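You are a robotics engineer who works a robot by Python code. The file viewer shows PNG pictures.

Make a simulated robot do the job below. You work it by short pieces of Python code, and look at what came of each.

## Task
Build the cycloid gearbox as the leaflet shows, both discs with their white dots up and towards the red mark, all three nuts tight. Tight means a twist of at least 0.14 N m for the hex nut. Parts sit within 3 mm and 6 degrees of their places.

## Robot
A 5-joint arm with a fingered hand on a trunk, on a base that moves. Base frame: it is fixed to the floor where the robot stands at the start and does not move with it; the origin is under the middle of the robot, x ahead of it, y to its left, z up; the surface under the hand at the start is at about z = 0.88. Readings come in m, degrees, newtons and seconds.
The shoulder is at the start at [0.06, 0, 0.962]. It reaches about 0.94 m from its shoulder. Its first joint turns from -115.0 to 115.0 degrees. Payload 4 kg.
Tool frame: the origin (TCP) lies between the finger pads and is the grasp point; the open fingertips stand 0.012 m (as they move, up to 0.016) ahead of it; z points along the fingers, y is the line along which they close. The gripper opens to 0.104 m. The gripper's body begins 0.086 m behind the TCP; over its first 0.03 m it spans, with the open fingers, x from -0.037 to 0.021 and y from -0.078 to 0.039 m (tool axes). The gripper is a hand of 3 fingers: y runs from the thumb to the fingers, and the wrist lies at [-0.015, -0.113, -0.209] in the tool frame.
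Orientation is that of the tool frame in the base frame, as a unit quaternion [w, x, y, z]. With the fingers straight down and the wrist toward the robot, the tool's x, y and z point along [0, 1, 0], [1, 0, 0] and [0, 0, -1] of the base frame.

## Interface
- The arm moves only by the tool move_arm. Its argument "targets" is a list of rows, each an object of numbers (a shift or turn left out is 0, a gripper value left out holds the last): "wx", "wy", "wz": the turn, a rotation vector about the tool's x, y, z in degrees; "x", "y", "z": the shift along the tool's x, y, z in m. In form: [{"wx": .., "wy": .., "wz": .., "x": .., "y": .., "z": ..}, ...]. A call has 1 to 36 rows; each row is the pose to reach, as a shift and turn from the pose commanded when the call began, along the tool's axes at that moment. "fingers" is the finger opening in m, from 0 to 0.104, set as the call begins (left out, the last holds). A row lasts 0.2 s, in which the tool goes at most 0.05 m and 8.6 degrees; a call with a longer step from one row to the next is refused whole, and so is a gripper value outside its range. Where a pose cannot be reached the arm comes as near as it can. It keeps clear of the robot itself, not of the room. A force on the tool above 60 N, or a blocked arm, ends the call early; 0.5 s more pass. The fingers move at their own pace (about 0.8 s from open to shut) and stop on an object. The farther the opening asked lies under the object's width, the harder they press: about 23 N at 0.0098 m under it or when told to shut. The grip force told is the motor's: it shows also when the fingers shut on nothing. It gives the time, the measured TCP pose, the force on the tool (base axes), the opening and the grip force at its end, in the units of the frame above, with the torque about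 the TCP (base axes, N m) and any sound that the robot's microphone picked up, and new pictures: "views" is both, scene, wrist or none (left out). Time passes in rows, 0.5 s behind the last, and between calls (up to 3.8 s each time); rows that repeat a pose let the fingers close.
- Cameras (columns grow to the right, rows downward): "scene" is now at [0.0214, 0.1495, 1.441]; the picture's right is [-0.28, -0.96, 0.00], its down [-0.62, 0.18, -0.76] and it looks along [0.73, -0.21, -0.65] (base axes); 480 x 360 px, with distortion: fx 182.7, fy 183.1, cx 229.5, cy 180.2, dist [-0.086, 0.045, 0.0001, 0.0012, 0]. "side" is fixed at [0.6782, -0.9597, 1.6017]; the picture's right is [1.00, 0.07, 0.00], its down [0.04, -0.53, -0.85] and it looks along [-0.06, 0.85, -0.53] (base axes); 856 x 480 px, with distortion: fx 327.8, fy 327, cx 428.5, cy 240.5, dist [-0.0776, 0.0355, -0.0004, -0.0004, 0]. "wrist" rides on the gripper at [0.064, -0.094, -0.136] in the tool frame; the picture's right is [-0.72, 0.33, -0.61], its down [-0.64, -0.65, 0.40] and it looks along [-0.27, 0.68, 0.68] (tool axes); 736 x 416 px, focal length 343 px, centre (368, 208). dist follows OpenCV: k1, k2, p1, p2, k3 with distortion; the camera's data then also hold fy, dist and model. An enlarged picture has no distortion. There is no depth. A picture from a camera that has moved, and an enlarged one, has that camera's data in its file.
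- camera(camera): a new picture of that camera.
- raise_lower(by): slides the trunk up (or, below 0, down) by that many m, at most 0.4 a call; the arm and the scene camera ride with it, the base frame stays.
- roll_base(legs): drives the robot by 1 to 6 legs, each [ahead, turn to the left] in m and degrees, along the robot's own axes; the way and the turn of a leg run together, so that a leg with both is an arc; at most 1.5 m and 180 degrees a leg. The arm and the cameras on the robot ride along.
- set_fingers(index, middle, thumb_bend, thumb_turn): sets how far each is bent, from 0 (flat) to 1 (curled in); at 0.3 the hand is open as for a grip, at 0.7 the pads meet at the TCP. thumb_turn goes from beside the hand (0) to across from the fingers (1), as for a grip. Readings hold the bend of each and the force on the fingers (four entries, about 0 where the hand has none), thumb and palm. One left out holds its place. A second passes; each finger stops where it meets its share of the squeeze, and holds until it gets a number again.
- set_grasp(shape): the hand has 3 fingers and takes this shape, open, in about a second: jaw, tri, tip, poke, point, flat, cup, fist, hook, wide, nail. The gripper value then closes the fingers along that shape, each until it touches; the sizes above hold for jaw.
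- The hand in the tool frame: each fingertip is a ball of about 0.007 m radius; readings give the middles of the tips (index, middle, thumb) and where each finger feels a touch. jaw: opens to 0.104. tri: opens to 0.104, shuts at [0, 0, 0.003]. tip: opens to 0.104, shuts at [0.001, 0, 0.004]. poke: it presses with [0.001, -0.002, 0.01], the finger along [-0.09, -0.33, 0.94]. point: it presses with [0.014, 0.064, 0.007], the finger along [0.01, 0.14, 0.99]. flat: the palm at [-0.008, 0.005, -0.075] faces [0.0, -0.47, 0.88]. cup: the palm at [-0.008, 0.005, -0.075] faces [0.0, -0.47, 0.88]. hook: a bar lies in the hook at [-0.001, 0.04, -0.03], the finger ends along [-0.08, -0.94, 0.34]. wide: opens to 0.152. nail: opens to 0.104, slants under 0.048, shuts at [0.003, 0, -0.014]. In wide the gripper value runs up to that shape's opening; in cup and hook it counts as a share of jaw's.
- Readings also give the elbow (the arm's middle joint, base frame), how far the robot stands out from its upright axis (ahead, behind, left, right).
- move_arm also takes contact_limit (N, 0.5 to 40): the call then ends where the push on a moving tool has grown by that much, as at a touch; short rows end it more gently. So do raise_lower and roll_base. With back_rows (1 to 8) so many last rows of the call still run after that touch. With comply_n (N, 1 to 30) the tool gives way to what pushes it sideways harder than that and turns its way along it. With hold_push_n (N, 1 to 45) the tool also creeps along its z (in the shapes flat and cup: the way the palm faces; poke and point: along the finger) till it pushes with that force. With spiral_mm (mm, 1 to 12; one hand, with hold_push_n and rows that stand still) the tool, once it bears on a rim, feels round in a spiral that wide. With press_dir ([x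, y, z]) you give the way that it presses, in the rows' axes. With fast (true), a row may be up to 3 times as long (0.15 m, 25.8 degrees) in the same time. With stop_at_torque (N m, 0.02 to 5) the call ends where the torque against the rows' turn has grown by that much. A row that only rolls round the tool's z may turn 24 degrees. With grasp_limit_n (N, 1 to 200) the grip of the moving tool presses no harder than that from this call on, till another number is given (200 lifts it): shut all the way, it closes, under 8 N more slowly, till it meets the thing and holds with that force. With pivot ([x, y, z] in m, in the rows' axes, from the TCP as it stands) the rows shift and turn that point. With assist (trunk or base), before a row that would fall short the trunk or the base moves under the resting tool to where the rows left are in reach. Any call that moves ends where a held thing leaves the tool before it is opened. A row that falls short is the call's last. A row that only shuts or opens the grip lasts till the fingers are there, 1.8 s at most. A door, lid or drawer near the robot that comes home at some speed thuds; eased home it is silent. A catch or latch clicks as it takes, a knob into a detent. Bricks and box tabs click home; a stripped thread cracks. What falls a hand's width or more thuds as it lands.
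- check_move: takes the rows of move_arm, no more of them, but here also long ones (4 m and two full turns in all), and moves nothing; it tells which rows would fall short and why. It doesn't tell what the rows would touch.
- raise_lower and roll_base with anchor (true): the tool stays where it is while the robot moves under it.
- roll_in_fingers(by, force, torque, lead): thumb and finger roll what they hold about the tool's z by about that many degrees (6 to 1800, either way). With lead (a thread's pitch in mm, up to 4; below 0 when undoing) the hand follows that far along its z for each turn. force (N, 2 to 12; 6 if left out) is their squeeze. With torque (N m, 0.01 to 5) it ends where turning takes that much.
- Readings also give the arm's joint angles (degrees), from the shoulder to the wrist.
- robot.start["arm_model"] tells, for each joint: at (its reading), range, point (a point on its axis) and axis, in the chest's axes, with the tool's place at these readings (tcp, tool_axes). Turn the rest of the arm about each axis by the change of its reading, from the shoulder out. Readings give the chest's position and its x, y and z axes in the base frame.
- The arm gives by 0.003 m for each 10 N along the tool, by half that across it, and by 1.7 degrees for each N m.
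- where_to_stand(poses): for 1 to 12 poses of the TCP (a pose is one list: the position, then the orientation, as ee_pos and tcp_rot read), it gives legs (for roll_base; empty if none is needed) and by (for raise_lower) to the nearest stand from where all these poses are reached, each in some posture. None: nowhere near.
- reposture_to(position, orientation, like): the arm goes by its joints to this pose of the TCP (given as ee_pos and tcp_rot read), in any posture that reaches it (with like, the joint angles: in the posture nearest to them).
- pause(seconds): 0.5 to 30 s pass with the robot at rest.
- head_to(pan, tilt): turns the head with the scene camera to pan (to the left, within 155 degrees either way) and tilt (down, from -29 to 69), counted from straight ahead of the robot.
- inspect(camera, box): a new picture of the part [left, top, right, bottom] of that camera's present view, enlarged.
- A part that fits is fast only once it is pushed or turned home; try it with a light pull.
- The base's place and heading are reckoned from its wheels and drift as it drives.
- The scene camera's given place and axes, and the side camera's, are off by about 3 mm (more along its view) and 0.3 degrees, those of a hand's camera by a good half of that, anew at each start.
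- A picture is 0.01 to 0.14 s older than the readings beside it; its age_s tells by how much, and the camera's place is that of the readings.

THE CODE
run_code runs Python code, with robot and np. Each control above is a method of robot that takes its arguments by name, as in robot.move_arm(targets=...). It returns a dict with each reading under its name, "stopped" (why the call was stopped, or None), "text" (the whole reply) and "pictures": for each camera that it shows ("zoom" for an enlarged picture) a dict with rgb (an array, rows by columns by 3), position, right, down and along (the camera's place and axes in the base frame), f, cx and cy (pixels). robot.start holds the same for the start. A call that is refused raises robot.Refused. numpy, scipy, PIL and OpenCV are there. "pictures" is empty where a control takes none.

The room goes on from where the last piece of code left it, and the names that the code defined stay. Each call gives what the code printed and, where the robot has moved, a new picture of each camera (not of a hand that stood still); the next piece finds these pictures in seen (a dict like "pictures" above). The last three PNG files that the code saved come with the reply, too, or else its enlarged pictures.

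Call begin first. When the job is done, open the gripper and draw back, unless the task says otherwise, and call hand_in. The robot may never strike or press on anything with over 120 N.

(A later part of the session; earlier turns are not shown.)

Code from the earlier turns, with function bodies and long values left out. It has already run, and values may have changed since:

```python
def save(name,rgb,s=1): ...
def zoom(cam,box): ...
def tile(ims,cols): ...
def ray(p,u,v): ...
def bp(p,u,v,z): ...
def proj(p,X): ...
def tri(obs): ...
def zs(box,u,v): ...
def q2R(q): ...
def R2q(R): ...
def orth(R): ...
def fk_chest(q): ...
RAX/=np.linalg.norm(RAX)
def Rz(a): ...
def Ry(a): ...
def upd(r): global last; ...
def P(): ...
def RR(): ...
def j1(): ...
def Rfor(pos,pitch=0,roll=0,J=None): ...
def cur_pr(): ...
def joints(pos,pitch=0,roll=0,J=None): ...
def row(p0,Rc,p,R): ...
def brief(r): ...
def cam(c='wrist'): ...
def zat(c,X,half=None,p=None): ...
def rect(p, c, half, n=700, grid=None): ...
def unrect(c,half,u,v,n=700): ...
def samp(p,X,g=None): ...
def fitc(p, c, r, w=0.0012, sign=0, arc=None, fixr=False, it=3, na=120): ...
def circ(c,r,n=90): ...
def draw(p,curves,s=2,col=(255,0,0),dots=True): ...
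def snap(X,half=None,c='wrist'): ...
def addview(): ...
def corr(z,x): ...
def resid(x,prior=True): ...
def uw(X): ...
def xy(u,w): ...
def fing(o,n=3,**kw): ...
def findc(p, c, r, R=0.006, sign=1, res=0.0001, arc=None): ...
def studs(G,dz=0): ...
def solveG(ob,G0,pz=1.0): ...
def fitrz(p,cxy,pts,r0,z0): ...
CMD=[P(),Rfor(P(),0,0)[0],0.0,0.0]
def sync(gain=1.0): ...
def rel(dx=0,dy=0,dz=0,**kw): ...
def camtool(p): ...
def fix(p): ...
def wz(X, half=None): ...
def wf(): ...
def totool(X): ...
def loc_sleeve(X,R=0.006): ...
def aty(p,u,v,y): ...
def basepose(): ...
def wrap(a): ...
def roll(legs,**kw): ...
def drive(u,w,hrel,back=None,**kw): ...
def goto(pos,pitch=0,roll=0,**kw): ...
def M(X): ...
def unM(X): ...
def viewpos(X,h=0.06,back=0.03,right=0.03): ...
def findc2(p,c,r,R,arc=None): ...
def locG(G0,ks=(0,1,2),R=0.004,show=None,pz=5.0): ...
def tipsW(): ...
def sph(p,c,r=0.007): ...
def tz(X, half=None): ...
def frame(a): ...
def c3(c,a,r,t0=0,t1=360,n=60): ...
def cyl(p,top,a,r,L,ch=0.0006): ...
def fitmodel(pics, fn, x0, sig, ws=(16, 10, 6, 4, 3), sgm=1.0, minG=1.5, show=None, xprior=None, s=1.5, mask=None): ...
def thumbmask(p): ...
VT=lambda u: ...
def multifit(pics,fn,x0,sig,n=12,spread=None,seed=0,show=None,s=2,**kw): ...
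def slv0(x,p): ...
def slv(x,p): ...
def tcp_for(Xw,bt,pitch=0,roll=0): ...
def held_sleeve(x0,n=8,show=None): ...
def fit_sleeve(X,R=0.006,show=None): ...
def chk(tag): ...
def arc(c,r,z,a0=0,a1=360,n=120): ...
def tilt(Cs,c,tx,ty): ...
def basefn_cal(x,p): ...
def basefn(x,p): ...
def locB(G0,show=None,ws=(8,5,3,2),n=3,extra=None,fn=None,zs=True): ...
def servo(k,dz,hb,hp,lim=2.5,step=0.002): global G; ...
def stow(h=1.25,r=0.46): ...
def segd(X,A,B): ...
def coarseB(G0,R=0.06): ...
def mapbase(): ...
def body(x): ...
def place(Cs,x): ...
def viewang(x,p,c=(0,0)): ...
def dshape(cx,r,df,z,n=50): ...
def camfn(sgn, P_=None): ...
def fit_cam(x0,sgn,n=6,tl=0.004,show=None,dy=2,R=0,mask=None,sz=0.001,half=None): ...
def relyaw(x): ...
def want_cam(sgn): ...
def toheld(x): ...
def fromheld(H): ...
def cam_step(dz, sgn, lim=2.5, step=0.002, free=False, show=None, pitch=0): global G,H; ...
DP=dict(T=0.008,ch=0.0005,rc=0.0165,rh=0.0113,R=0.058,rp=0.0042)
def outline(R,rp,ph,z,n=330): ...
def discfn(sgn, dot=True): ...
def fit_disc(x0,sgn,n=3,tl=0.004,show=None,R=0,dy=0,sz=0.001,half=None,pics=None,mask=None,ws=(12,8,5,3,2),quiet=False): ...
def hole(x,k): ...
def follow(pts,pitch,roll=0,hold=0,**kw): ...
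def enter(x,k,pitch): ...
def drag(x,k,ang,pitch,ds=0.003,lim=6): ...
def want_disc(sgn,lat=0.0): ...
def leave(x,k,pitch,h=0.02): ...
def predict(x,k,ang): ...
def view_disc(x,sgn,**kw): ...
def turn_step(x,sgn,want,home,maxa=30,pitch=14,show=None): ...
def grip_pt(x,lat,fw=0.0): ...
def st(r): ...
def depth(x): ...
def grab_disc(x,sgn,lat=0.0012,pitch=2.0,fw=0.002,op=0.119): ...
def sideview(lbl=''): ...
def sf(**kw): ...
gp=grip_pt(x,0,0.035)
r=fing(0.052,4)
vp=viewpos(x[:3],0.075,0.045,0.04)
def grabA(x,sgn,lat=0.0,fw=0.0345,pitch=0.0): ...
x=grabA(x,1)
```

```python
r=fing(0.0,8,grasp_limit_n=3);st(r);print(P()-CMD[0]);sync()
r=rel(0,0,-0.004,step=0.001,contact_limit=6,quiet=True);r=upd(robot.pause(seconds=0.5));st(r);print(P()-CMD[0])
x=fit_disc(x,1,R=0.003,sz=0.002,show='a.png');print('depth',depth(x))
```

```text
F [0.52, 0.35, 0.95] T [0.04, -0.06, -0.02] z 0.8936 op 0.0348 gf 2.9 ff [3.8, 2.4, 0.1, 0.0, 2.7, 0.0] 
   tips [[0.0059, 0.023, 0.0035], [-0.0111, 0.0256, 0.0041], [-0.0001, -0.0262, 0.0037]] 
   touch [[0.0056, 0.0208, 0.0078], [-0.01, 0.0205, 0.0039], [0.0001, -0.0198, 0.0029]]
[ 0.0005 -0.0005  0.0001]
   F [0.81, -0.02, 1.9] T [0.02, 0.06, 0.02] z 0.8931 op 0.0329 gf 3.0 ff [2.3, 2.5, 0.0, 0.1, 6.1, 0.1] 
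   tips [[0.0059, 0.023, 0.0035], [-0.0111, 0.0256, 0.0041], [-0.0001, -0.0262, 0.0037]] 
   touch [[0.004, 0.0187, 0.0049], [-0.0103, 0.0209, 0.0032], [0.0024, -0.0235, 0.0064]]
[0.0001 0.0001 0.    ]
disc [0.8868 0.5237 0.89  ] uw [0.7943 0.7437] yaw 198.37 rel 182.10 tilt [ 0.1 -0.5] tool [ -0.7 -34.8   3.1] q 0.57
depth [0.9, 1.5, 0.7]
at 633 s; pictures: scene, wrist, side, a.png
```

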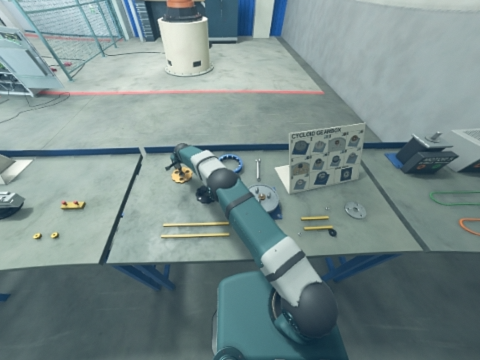

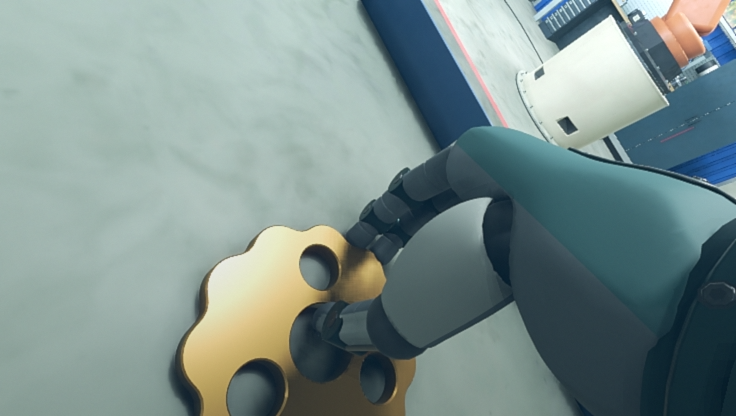

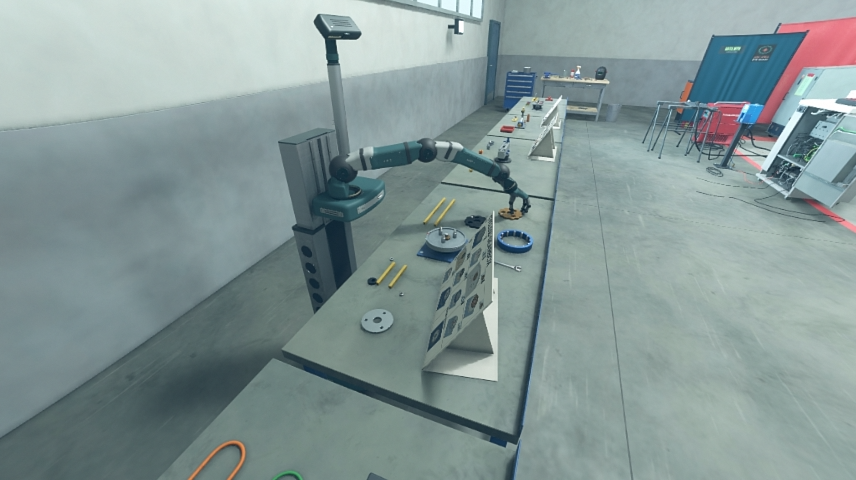

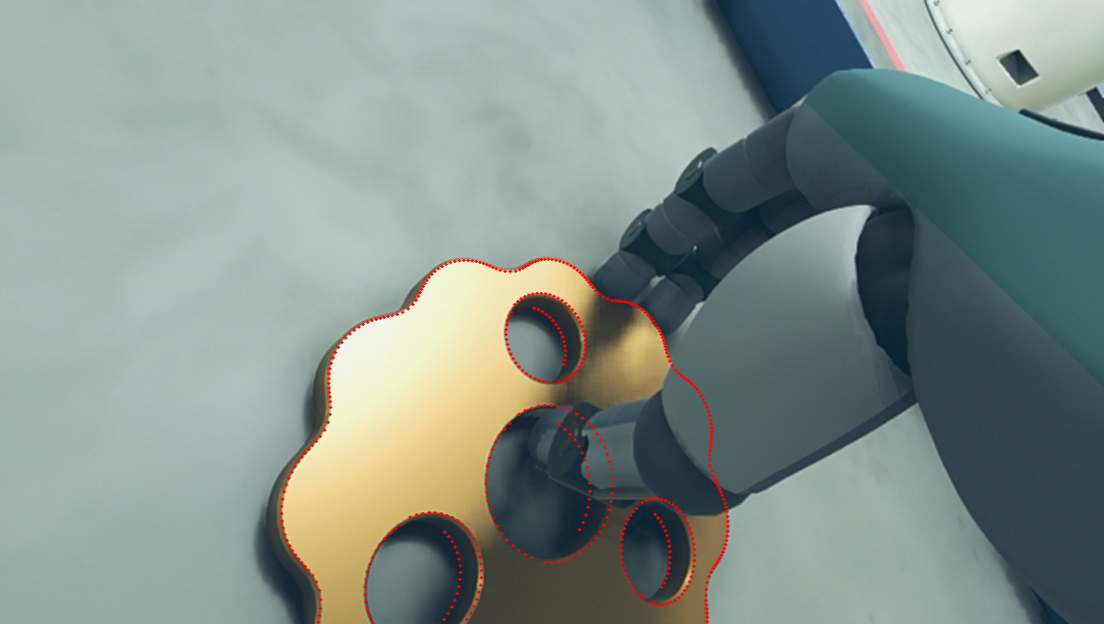

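```python
r=fing(0.0,6,grasp_limit_n=20);st(r);print(P()-CMD[0])
x=fit_disc(x,1,R=0.003,sz=0.002);print('depth',depth(x))
for k in range(3):
    r=rel(0,0,0.0015,step=0.0015,hold=2,quiet=True,gain=0);st(r);print(r['stopped'])
    x=fit_disc(x,1,R=0.003,sz=0.002,tl=0.05,show='a.png');print('depth',depth(x))
    if r['stopped']: break
```

```text
F [0.8, -0.29, 2.5] T [-0.04, -0.01, 0.06] z 0.893 op 0.0302 gf 20.0 ff [11.2, 9.8, 0.0, 0.0, 20.9, 0.1] 
   tips [[0.0055, 0.0213, 0.0041], [-0.0107, 0.0245, 0.0042], [-0.0007, -0.0246, 0.0028]] 
   touch [[0.004, 0.0182, 0.0046], [-0.0101, 0.0212, 0.0054], [0.0009, -0.0196, 0.0035]]
[ 0.      0.0001 -0.0001]
disc [0.8869 0.5238 0.89  ] uw [0.7944 0.7439] yaw 198.31 rel 182.04 tilt [-0.  -0.5] tool [ -0.7 -34.6   3.1] q 0.55
depth [1.4, 1.6, -0.2]
   F [-0.87, -0.61, -0.58] T [-0.01, 0.0, 0.08] z 0.8932 op 0.0293 gf 19.7 ff [11.0, 8.6, 0.0, 0.0, 20.3, 0.0] 
   tips [[0.0057, 0.0209, 0.0036], [-0.0107, 0.0245, 0.0042], [-0.0007, -0.0246, 0.0028]] 
   touch [[0.0043, 0.0167, 0.0041], [-0.0101, 0.0202, 0.0057], [-0.0004, -0.0197, 0.0041]]
None
disc [0.8867 0.5238 0.8911] uw [0.7941 0.7438] yaw 198.18 rel 181.90 tilt [-0.2 -0.8] tool [ -0.6 -34.8   3.5] q 0.54
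depth [0.7, 1.5, -0.6]
   F [0.18, -0.39, -3.1] T [0.0, 0.0, 0.05] z 0.8927 op 0.0293 gf 20.1 ff [11.4, 8.2, 0.0, 0.0, 19.0, 0.1] 
   tips [[0.0057, 0.0209, 0.0036], [-0.0111, 0.0237, 0.0049], [-0.0007, -0.0246, 0.0028]] 
   touch [[0.0036, 0.0182, 0.0036], [-0.0098, 0.0199, 0.0058], [0.0001, -0.0209, 0.0025]]
None
disc [0.8866 0.5242 0.8924] uw [0.794  0.7442] yaw 197.65 rel 181.44 tilt [-0.2 -0.8] tool [ -0.3 -34.7   3.7] q 0.55
depth [0.5, 2.0, -0.8]
   F [0.39, -0.45, -3.75] T [-0.03, -0.01, 0.06] z 0.8951 op 0.0293 gf 19.9 ff [11.2, 8.3, 0.0, 0.0, 18.1, 0.1] 
   tips [[0.0057, 0.0209, 0.0036], [-0.0111, 0.0237, 0.0049], [0.0013, -0.0242, 0.0031]] 
   touch [[0.0042, 0.0177, 0.0036], [-0.0097, 0.02, 0.0046], [0.0007, -0.0205, 0.0039]]
None
disc [0.8864 0.5246 0.8929] uw [0.7938 0.7445] yaw 197.21 rel 180.97 tilt [-0.  -1.7] tool [  0.1 -34.8   4.7] q 0.55
depth [0.5, 2.0, -1.3]
at 636 s; pictures: scene, wrist, side, a.png
```

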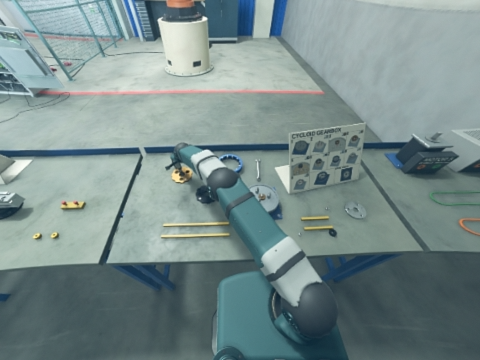

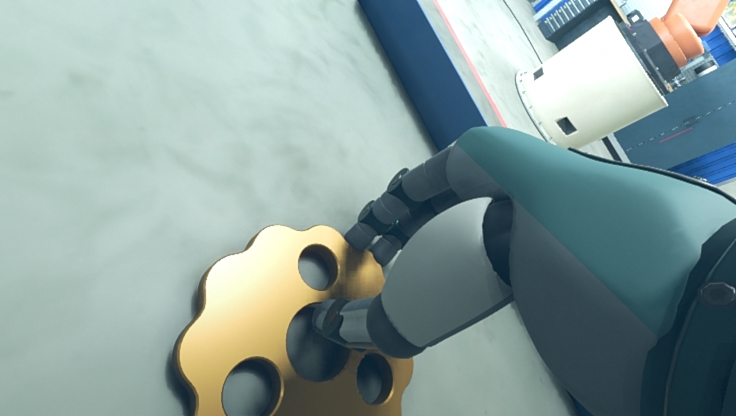

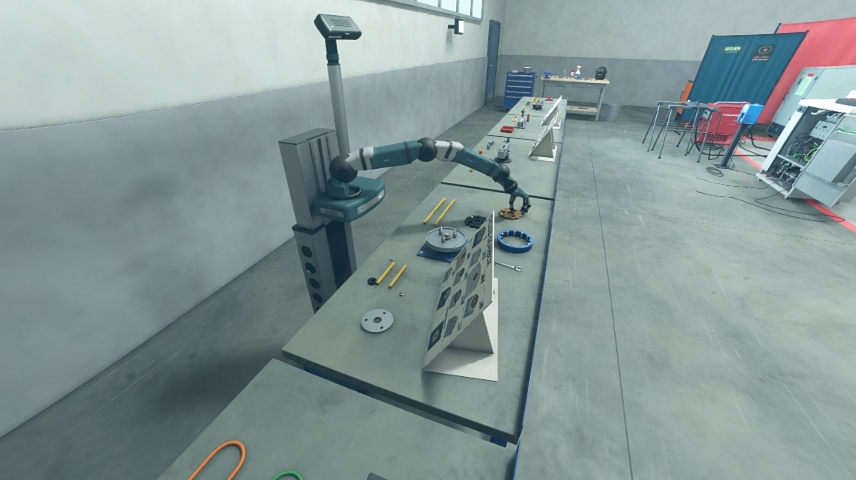

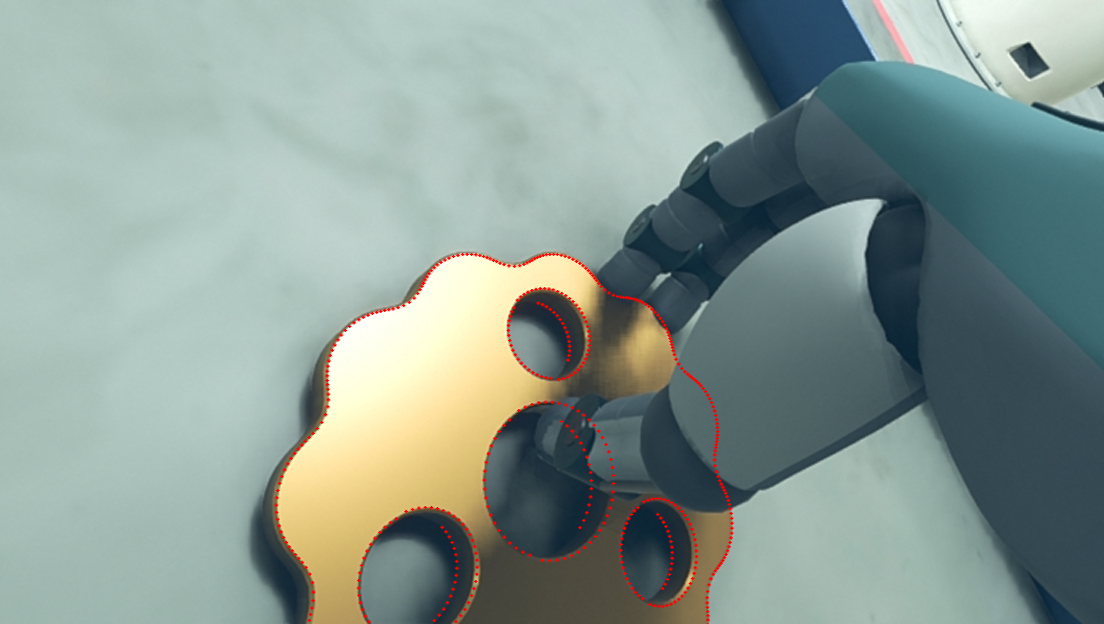

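```python
for k in range(3):
    r=rel(0,0,0.0015,step=0.0015,hold=2,quiet=True,gain=0);st(r);print(r['stopped'])
    x=fit_disc(x,1,R=0.003,sz=0.002,tl=0.05,show='a.png');print('depth',depth(x))
    if r['stopped'] or r['grasp_force']<10: break
```

```text
F [-0.9, -0.41, -3.96] T [0.03, -0.05, 0.04] z 0.8948 op 0.0292 gf 20.7 ff [10.8, 8.2, 0.0, 0.0, 17.6, 0.1] 
   tips [[0.0057, 0.0209, 0.0036], [-0.0111, 0.0237, 0.0049], [0.0013, -0.0242, 0.0031]] 
   touch [[0.0045, 0.0175, 0.0046], [-0.0099, 0.0204, 0.0051], [0.0016, -0.0202, 0.0039]]
None
disc [0.8863 0.5245 0.8938] uw [0.7936 0.7444] yaw 197.20 rel 180.95 tilt [ 0.1 -2.3] tool [  0.1 -35.    5.3] q 0.56
depth [0.5, 2.0, -1.8]
   F [-0.4, -0.42, -3.34] T [-0.04, 0.12, 0.03] z 0.8977 op 0.0292 gf 19.6 ff [10.5, 8.0, 0.1, 0.0, 16.9, 0.1] 
   tips [[0.0057, 0.0209, 0.0036], [-0.0111, 0.0237, 0.0049], [0.0013, -0.0242, 0.0031]] 
   touch [[0.0042, 0.0165, 0.0042], [-0.0097, 0.0206, 0.0046], [0.0007, -0.0204, 0.0051]]
None
disc [0.8861 0.5245 0.8943] uw [0.7934 0.7443] yaw 197.15 rel 180.90 tilt [ 0.2 -3.1] tool [  0.2 -35.2   6.3] q 0.55
depth [0.2, 1.8, -2.6]
   F [0.23, -0.29, 0.43] T [0.01, 0.02, 0.02] z 0.9018 op 0.0056 gf 0.1 ff [0.0, 0.0, 0.1, 0.0, 2.3, 0.1] 
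   tips [[0.0053, 0.0108, 0.0041], [-0.0108, 0.0099, 0.0043], [-0.0006, -0.0096, 0.0029]] 
   touch [None, None, [0.0044, -0.0138, 0.012]]
stopped in row 3: the held thing left the tool; the commanded pose is now the measured one
disc [0.8872 0.5257 0.8891] uw [0.7941 0.7458] yaw 197.35 rel 180.99 tilt [ 0.1 -0.4] tool [ -0.8 -34.8  12.5] q 0.59
depth [-8.3, -8.1, -9.6]
at 639 s; pictures: scene, wrist, side, a.png
```

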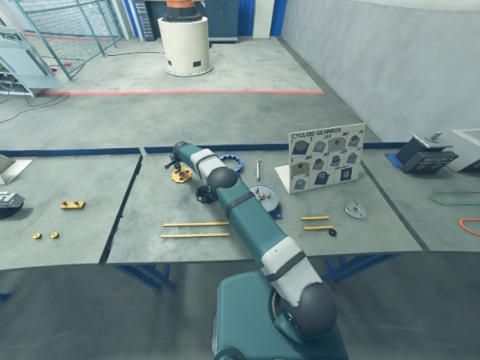

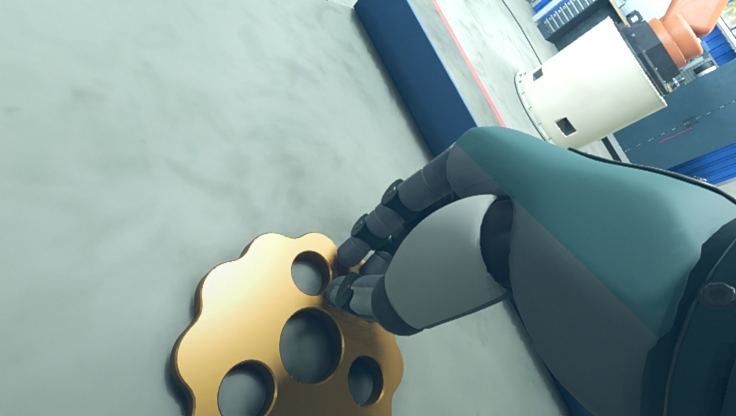

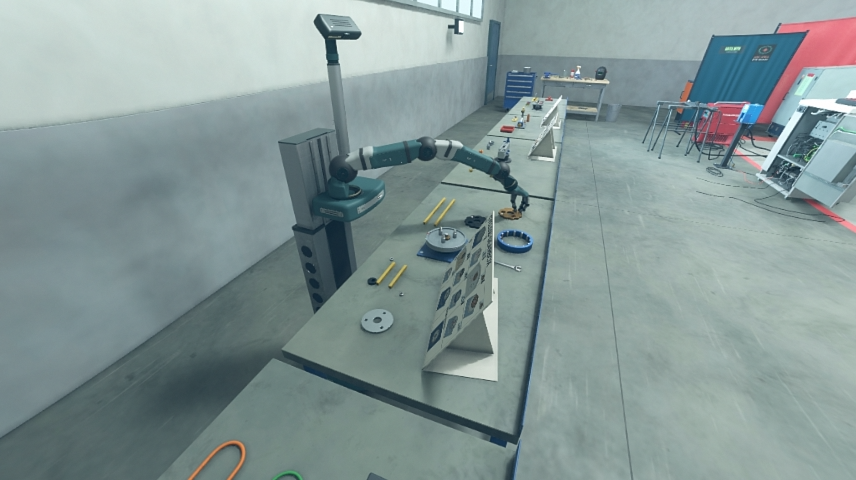

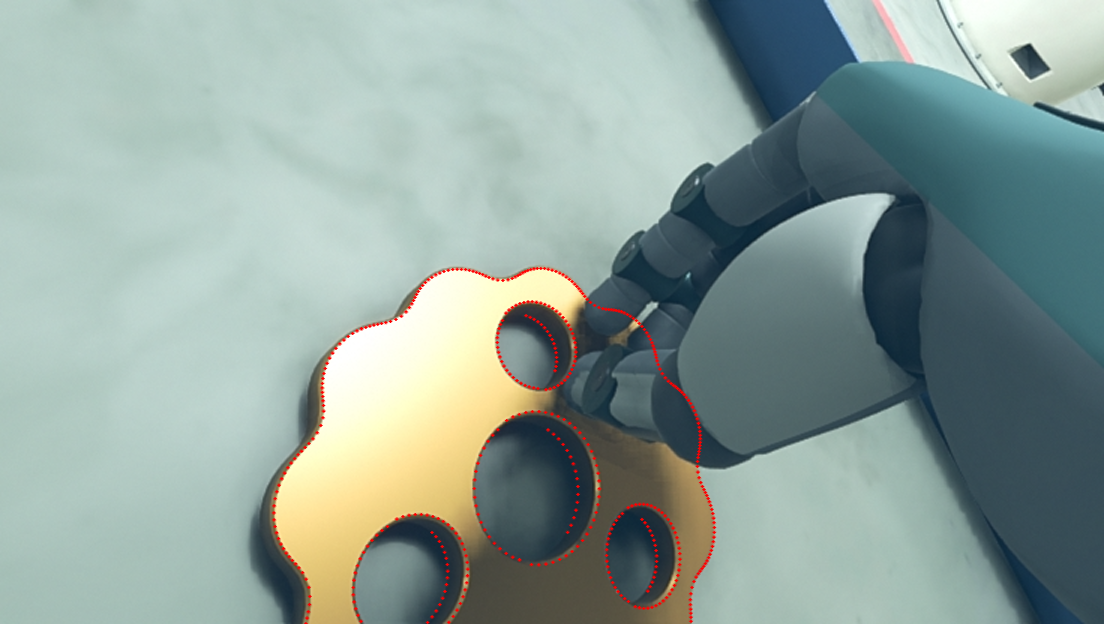

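```python
sync();r=rel(0,0,0.03,step=0.01,quiet=True);
if r['stopped']: r=rel(0,0,0.025,step=0.01,quiet=True)
brief(r)
r=upd(robot.set_grasp(shape='nail'));ims=[]
for o in [0.06,0.047,0.036,0.025]:
    r=fing(o,5);print(o,r['opening'],r['fingertips'],r['bend'],P()-CMD[0])
    z=zoom('wrist',[270,190,450,380]);ims.append(z['rgb'])
print([i.shape for i in ims])
save('a.png',tile(ims,2))
```

```text
t 639.9 pos [0.9188 0.5346 0.9315] pitch/roll/az 0.2 0.0 16.4 F [-0.5, 0.2, 0.9] op 0.0 gf 19.8   
0.06 0.0601 [[0.0002, 0.037, -0.0047], [-0.0091, -0.0031, -0.0479], [-0.0004, -0.0384, -0.0071]] [0.5, 0.93, 0.38, 1.0] [ 0.0001 -0.0012 -0.0007]
0.047 0.0448 [[0.0013, 0.031, -0.0143], [-0.0091, -0.0031, -0.0479], [0.0022, -0.0307, -0.0142]] [0.6, 0.93, 0.39, 1.0] [ 0.0001 -0.0012 -0.0007]
0.036 0.0361 [[0.0023, 0.0251, -0.0143], [-0.0088, -0.0036, -0.0473], [0.0017, -0.0258, -0.0151]] [0.67, 0.93, 0.47, 1.0] [ 0.0001 -0.0012 -0.0007]
0.025 0.025 [[0.0024, 0.02, -0.0145], [-0.0088, -0.0036, -0.0473], [0.0017, -0.0201, -0.0152]] [0.71, 0.93, 0.5, 1.0] [ 0.0001 -0.0012 -0.0007]
[(416, 736, 3), (416, 736, 3), (416, 736, 3), (416, 736, 3)]
at 648 s; pictures: scene, wrist, side, a.png
```

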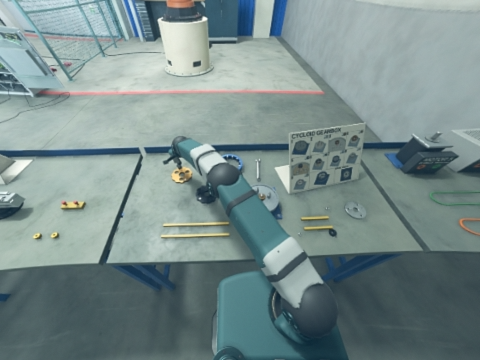

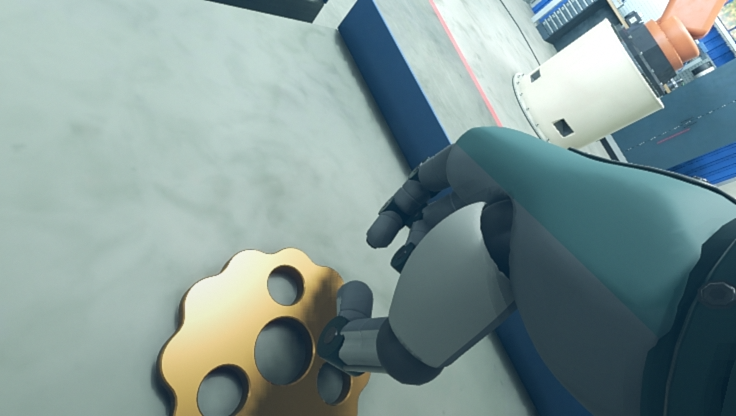

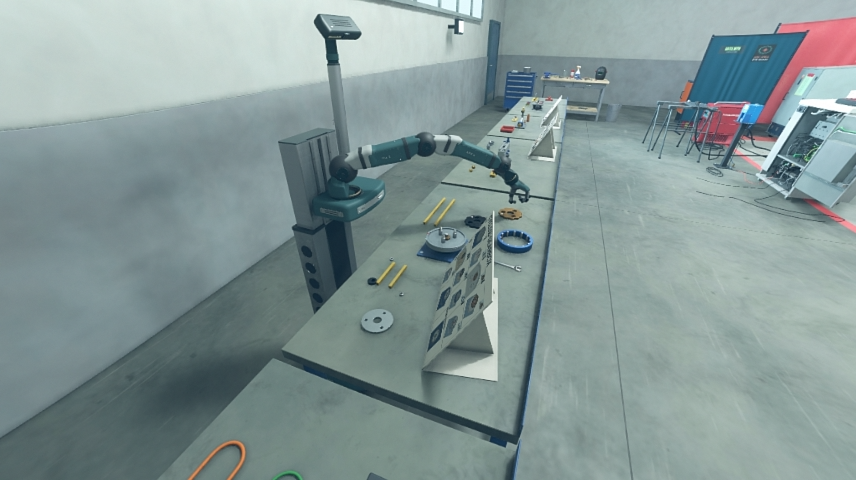

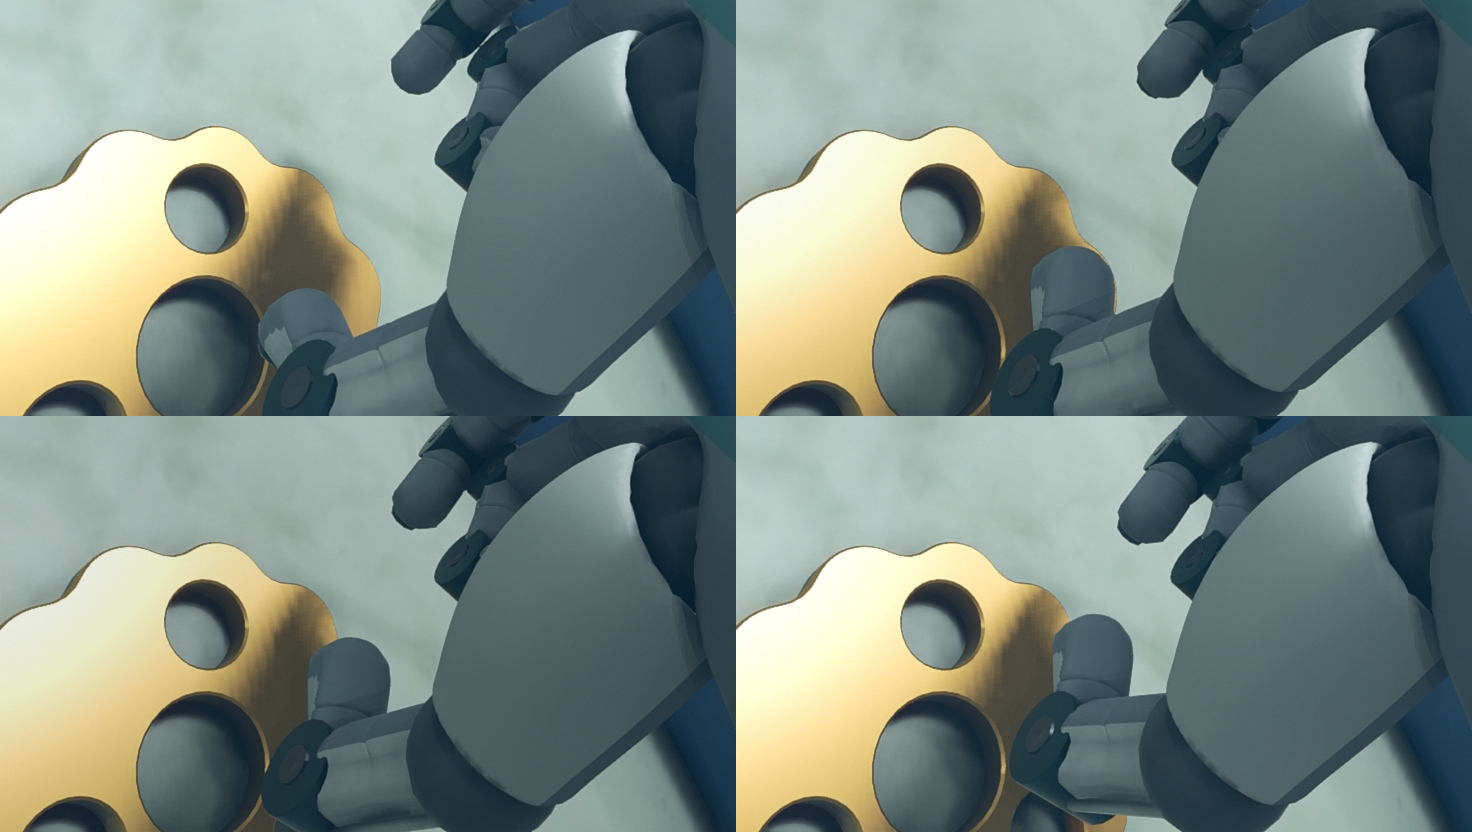

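```python
print(RAX,DP)
for sg in (1,-1):
    o=outline(DP['R'],DP['rp'],90*sg,0);rr=np.hypot(o[:,0],o[:,1]);aa=np.degrees(np.arctan2(o[:,1],o[:,0]))%360
    print(sg,len(o),[round(aa[i],1) for i in range(len(o)) if rr[i]<=rr[i-1] and rr[i]<rr[(i+1)%len(o)]],rr.min(),rr.max())
r=fing(0.047,4)
x[4:]=0
x=fit_disc(x,1,R=0.004)
def yawof(pos,pitch,ro):
    R_=Rfor(pos,pitch,ro)[0];return np.degrees(np.arctan2(R_[1,1],R_[0,1])),np.degrees(np.arcsin(R_[2,1])),np.degrees(np.arcsin(R_[2,0]))
for ro in (-10,0,10): print(ro,yawof(CMD[0],0,ro))
```

```text
[0.     0.6017 0.7987] {'T': 0.0096, 'ch': 0.0005, 'rc': 0.01645, 'rh': 0.0112, 'R': 0.0591, 'rp': 0.0052}
1 330 [np.float64(90.0), np.float64(122.7), np.float64(155.5), np.float64(188.2), np.float64(220.9), np.float64(253.6), np.float64(286.4), np.float64(319.1), np.float64(351.8), np.float64(24.5), np.float64(57.3)] 0.051399999999999994 0.056400000000000006
-1 330 [np.float64(270.0), np.float64(302.7), np.float64(335.5), np.float64(8.2), np.float64(40.9), np.float64(73.6), np.float64(106.4), np.float64(139.1), np.float64(171.8), np.float64(204.5), np.float64(237.3)] 0.05139999999999999 0.05640000000000001
disc [0.8876 0.526  0.8904] uw [0.7945 0.7461] yaw 197.60 rel 181.23 tilt [ 0.  -0.1] tool [ -0.4 -33.8  41.2] q 0.55
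-10 (np.float64(24.83122357412703), np.float64(-0.41833825678076353), np.float64(-5.997551273933059))
0 (np.float64(16.396130874276523), np.float64(0.0), np.float64(0.0))
10 (np.float64(7.9941292867263405), np.float64(-0.41833825678076353), np.float64(5.997551273933059))
at 649 s; pictures: scene, wrist, side, 1090_zoom.png
```

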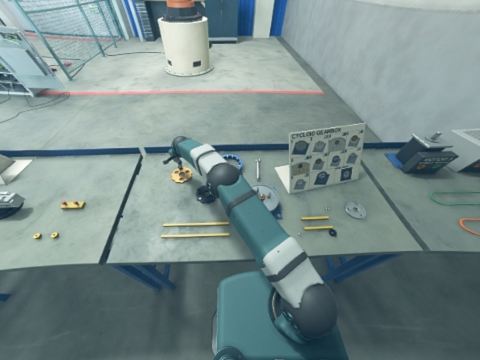

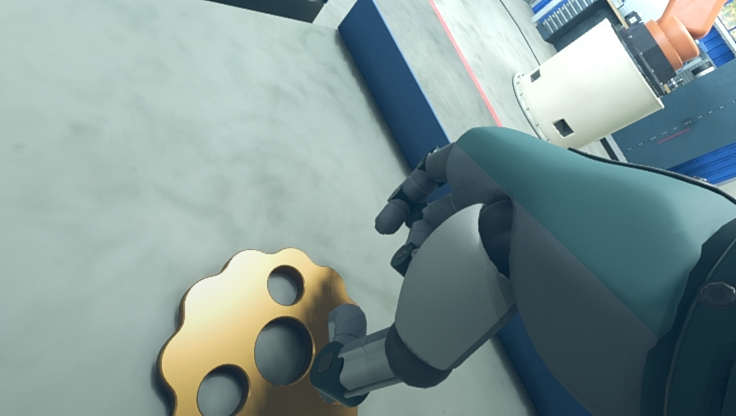

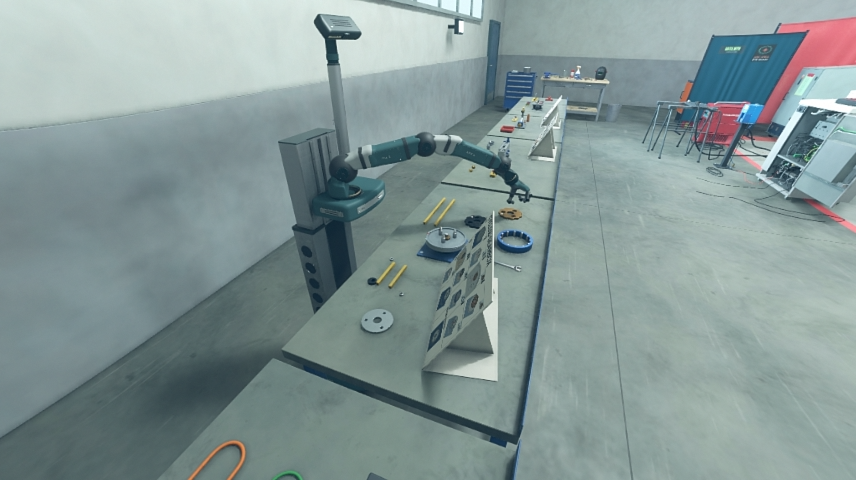

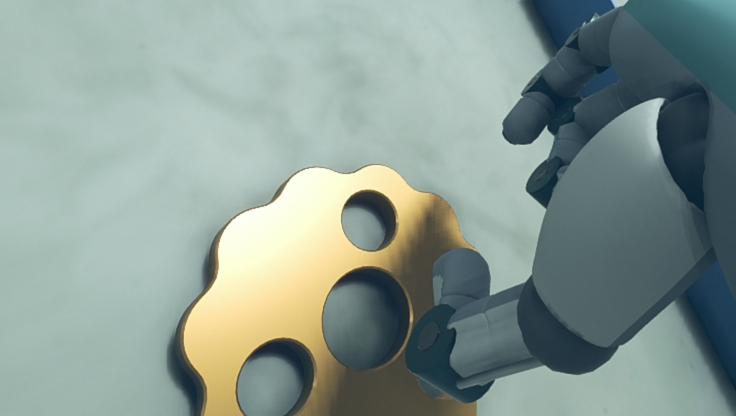

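```python
def solve_pr(Xw,bt,ang,slope=0.0,pi=0.0,ro=0.0):
    for k in range(8):
        p=tcp_for(Xw,bt,pi,ro);a,s,_=yawof(p,pi,ro);ro-=wrap(ang-a)/0.84;pi+=slope-s
    return tcp_for(Xw,bt,pi,ro),pi,ro
NB=np.array([0.002,0,-0.006])
def nail_to(x,loc,rm,z,slope=0,**kw):
    a=x[3]+loc;X=np.array(x[:3])+Rz(a)@[rm,0,0];X[2]=z
    p,pi,ro=solve_pr(X,NB,a,slope);return goto(p,pi,ro,gain=0,**kw)
nail_to(x,188.2,0.034,0.905,hold=2,step=0.01)
x=fit_disc(x,1,R=0.004)
nail_to(x,188.2,0.034,0.894,hold=2,step=0.004)
x=fit_disc(x,1,R=0.003)
r=nail_to(x,188.2,0.034,0.885,step=0.002,contact_limit=2.5);st(r)
x=fit_disc(x,1,R=0.003)
r=nail_to(x,188.2,0.034,0.874,step=0.0015,contact_limit=3);st(r)
x=fit_disc(x,1,R=0.003,show='a.png');print(depth(x))
```

```text
t 650.3 pos [0.918  0.5367 0.8983] pitch/roll/az 0.3 -11.1 17.0 F [-0.28, -0.31, 0.16] op 0.0469 gf 0.0   
disc [0.887  0.5258 0.8907] uw [0.794  0.7458] yaw 197.61 rel 181.23 tilt [ 0.1 -0.2] tool [  3.8 -34.6   8.2] q 0.57
t 651.3 pos [0.9183 0.5371 0.888 ] pitch/roll/az 0.5 -11.1 17.0 F [-0.01, 0.24, 0.1] op 0.0469 gf 0.1   
disc [0.8875 0.5253 0.89  ] uw [0.7946 0.7455] yaw 197.67 rel 181.35 tilt [ 0.1 -0.3] tool [  1.8 -33.8  -2. ] q 0.52
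t 652.8 pos [0.9197 0.537  0.8791] pitch/roll/az 0.4 -11.1 17.0 F [-0.2, -1.0, 0.3] op 0.0469 gf 0.2   
   F [-0.2, -1.0, 0.3] T [-0.01, -0.03, 0.03] z 0.8791 op 0.0469 gf 0.2 ff [0.0, 0.1, 0.0, 0.0, 0.1, 0.0] 
   tips [[0.0, 0.0307, -0.0142], [-0.0088, -0.0036, -0.0473], [0.0003, -0.0307, -0.0157]] 
   touch None
disc [0.8875 0.5251 0.8897] uw [0.7946 0.7453] yaw 197.67 rel 181.35 tilt [ 0.2 -0.2] tool [  1.3 -34.2 -10.6] q 0.55
t 654.2 pos [0.9196 0.5354 0.8763] pitch/roll/az 0.2 -11.1 16.9 F [1.4, 0.0, 1.6] op 0.0468 gf 0.2 STOP: stopped in row 5: the force on the tool changed by as much as was asked; the commanded pose now lies on the row's line, as far along as the tool got 
   F [1.4, 0.0, 1.6] T [-0.02, 0.06, 0.02] z 0.8763 op 0.0468 gf 0.2 ff [0.0, 0.0, 0.1, 0.0, 1.1, 0.0] 
   tips [[0.0, 0.0307, -0.0142], [-0.0088, -0.0036, -0.0473], [0.0016, -0.0314, -0.0149]] 
   touch [None, None, [-0.0013, -0.0532, -0.0126]]
disc [0.8867 0.5261 0.8892] uw [0.7936 0.746 ] yaw 197.68 rel 181.28 tilt [ 0.3 -0.2] tool [  2.2 -34.4 -13.3] q 0.55
[-0.7, -34.8, -1.6]
at 654 s; pictures: scene, wrist, side, a.png
```

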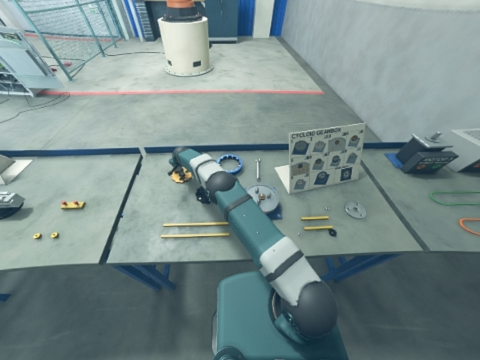

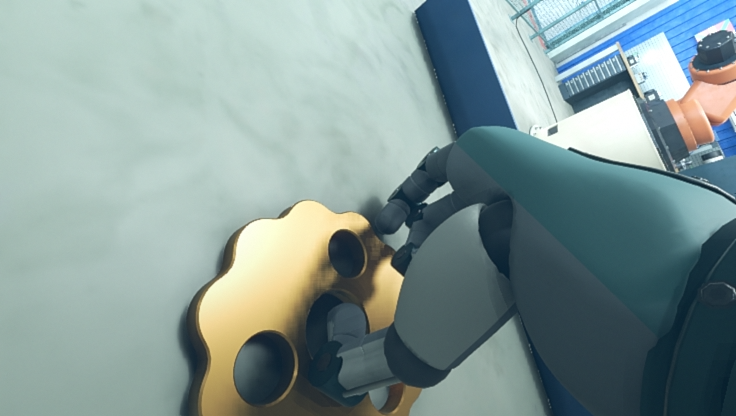

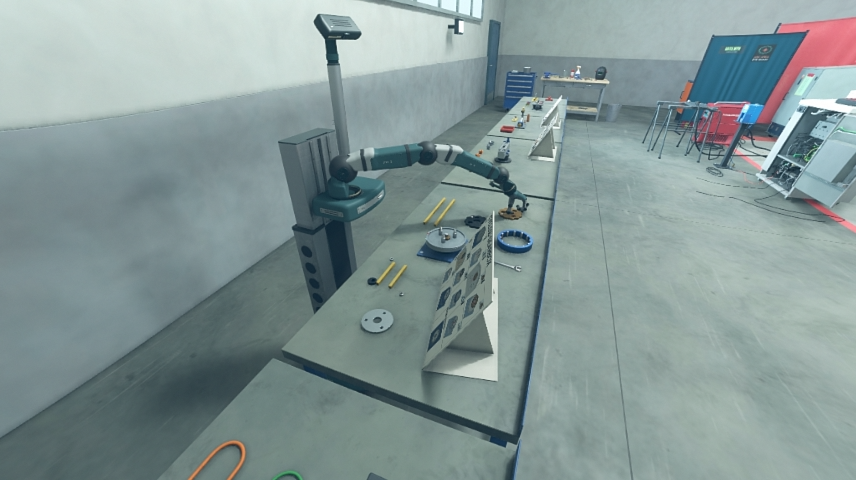

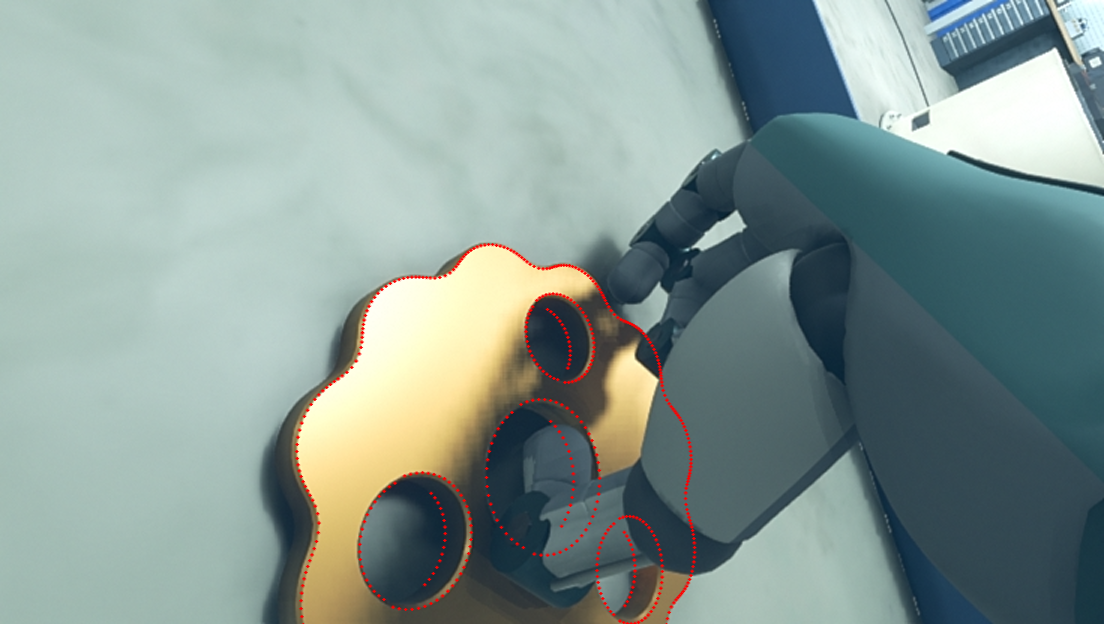

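```python
r=rel(0,0,0.002,step=0.002,quiet=True,gain=0)
r=fing(0.041,4);st(r)
r=nail_to(x,188.2,0.035,0.872,step=0.0012,contact_limit=4);r=upd(robot.pause(seconds=0.5));st(r)
x=fit_disc(x,1,R=0.003,show='a.png');print(depth(x))
```

```text
F [0.17, 0.02, 0.31] T [0.01, 0.02, 0.01] z 0.8772 op 0.0408 gf 0.1 ff [0.0, 0.0, 0.1, 0.1, 0.2, 0.0] 
   tips [[0.0015, 0.0273, -0.015], [-0.0088, -0.0036, -0.0473], [0.0007, -0.0288, -0.0159]] 
   touch None
t 657.7 pos [0.9185 0.5367 0.8777] pitch/roll/az 0.2 -11.1 17.0 F [1.8, -0.2, 2.0] op 0.0405 gf 0.0 STOP: stopped in row 6: the force on the tool changed by as much as was asked; the commanded pose now lies on the row's line, as far along as the tool got 
   F [0.76, 0.07, 1.82] T [-0.05, 0.1, 0.01] z 0.8777 op 0.0405 gf 0.1 ff [0.0, 0.1, 0.1, 0.0, 2.1, 0.1] 
   tips [[0.0015, 0.0273, -0.015], [-0.0088, -0.0036, -0.0473], [0.0014, -0.0282, -0.0143]] 
   touch [None, None, [-0.0007, -0.0535, -0.0131]]
disc [0.8872 0.5253 0.8903] uw [0.7943 0.7453] yaw 197.60 rel 181.28 tilt [ 0.4 -0.3] tool [  1.3 -34.3 -12.8] q 0.52
[-1.7, -35.3, -1.5]
at 658 s; pictures: scene, wrist, side, a.png
```

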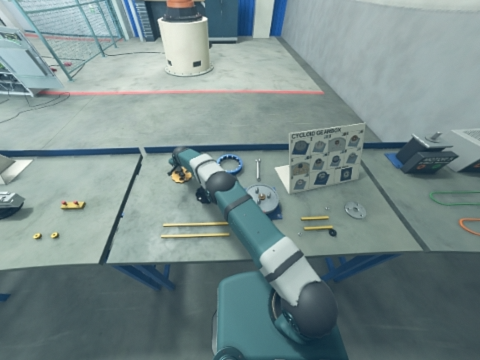

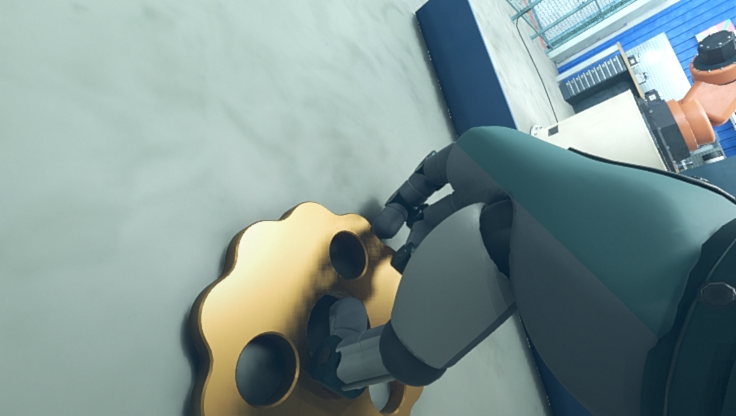

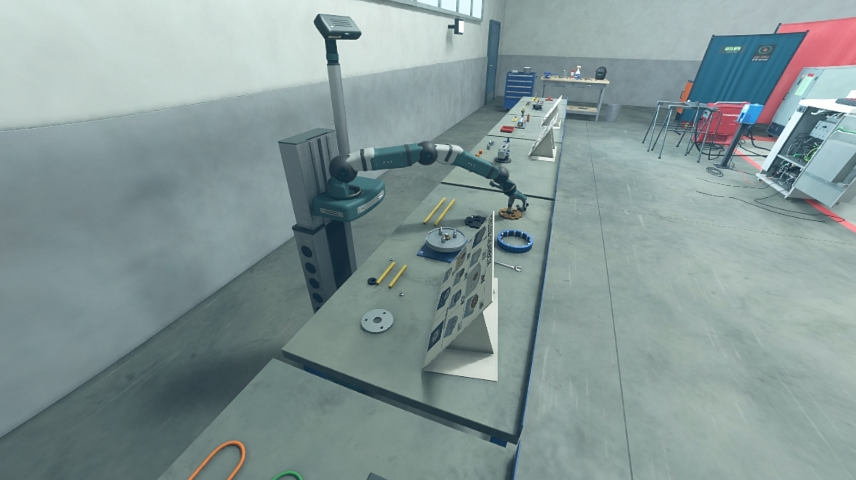

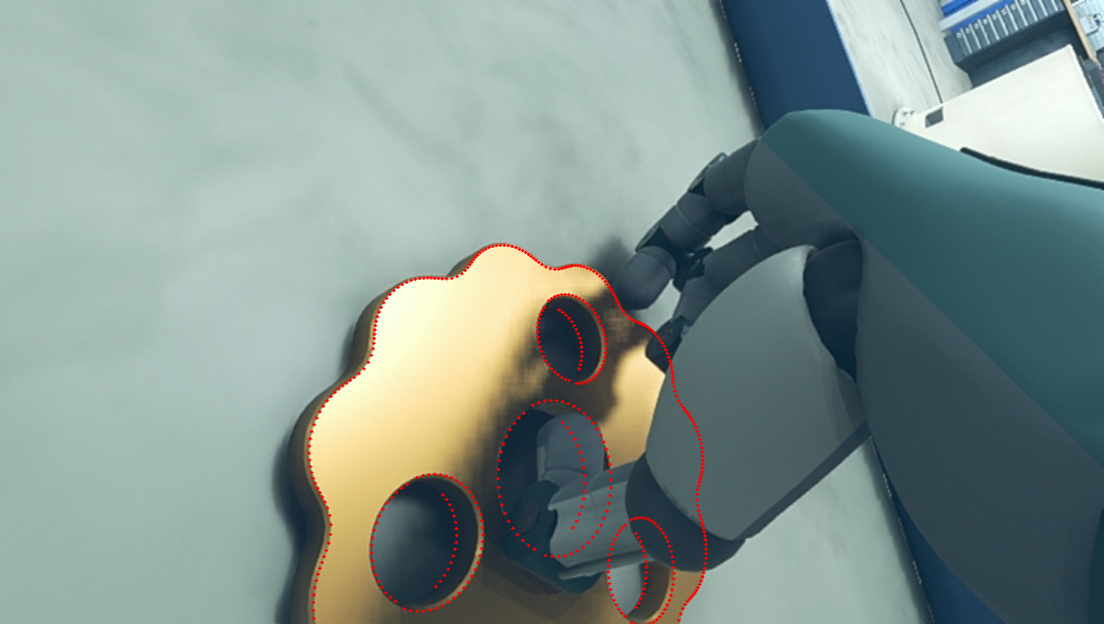

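```python
r=fing(0.0,8,grasp_limit_n=5,hold_push_n=3);st(r);print(P()-CMD[0],r['stopped']);sync()
x=fit_disc(x,1,R=0.003,show='a.png');print(depth(x))
r=fing(0.0,6,grasp_limit_n=15);st(r);print(P()-CMD[0],r['stopped'])
x=fit_disc(x,1,R=0.003,tl=0.03,show='a.png');print(depth(x))
```

```text
F [-0.83, 0.26, 3.31] T [-0.03, 0.07, 0.0] z 0.8775 op 0.0321 gf 5.2 ff [5.8, 0.0, 0.0, 0.0, 7.4, 0.0] 
   tips [[0.0024, 0.023, -0.0138], [-0.0095, -0.0033, -0.0571], [0.0022, -0.0254, -0.0151]] 
   touch [[-0.0009, 0.0181, -0.0105], None, [-0.0001, -0.0184, -0.0088]]
[-0.0008 -0.0008 -0.0003] None
disc [0.8864 0.5246 0.8903] uw [0.7937 0.7445] yaw 197.55 rel 181.26 tilt [ 0.4 -0.2] tool [  1.3 -34.3 -12.9] q 0.51
[-0.2, -44.9, -2.0]
   F [-0.26, 0.23, 3.33] T [-0.03, 0.05, 0.04] z 0.8777 op 0.0319 gf 14.8 ff [13.9, 0.0, 0.0, 0.0, 13.6, 0.0] 
   tips [[0.0015, 0.0224, -0.0132], [-0.0095, -0.0025, -0.0577], [0.0022, -0.0254, -0.0151]] 
   touch [[-0.0016, 0.0179, -0.0089], None, [-0.001, -0.019, -0.0082]]
[0.0001 0.0002 0.0002] None
disc [0.8862 0.5244 0.8902] uw [0.7936 0.7442] yaw 197.49 rel 181.20 tilt [ 0.4 -0. ] tool [  1.2 -34.6 -12.8] q 0.52
[0.1, -45.6, -2.1]
at 662 s; pictures: scene, wrist, side, a.png
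```

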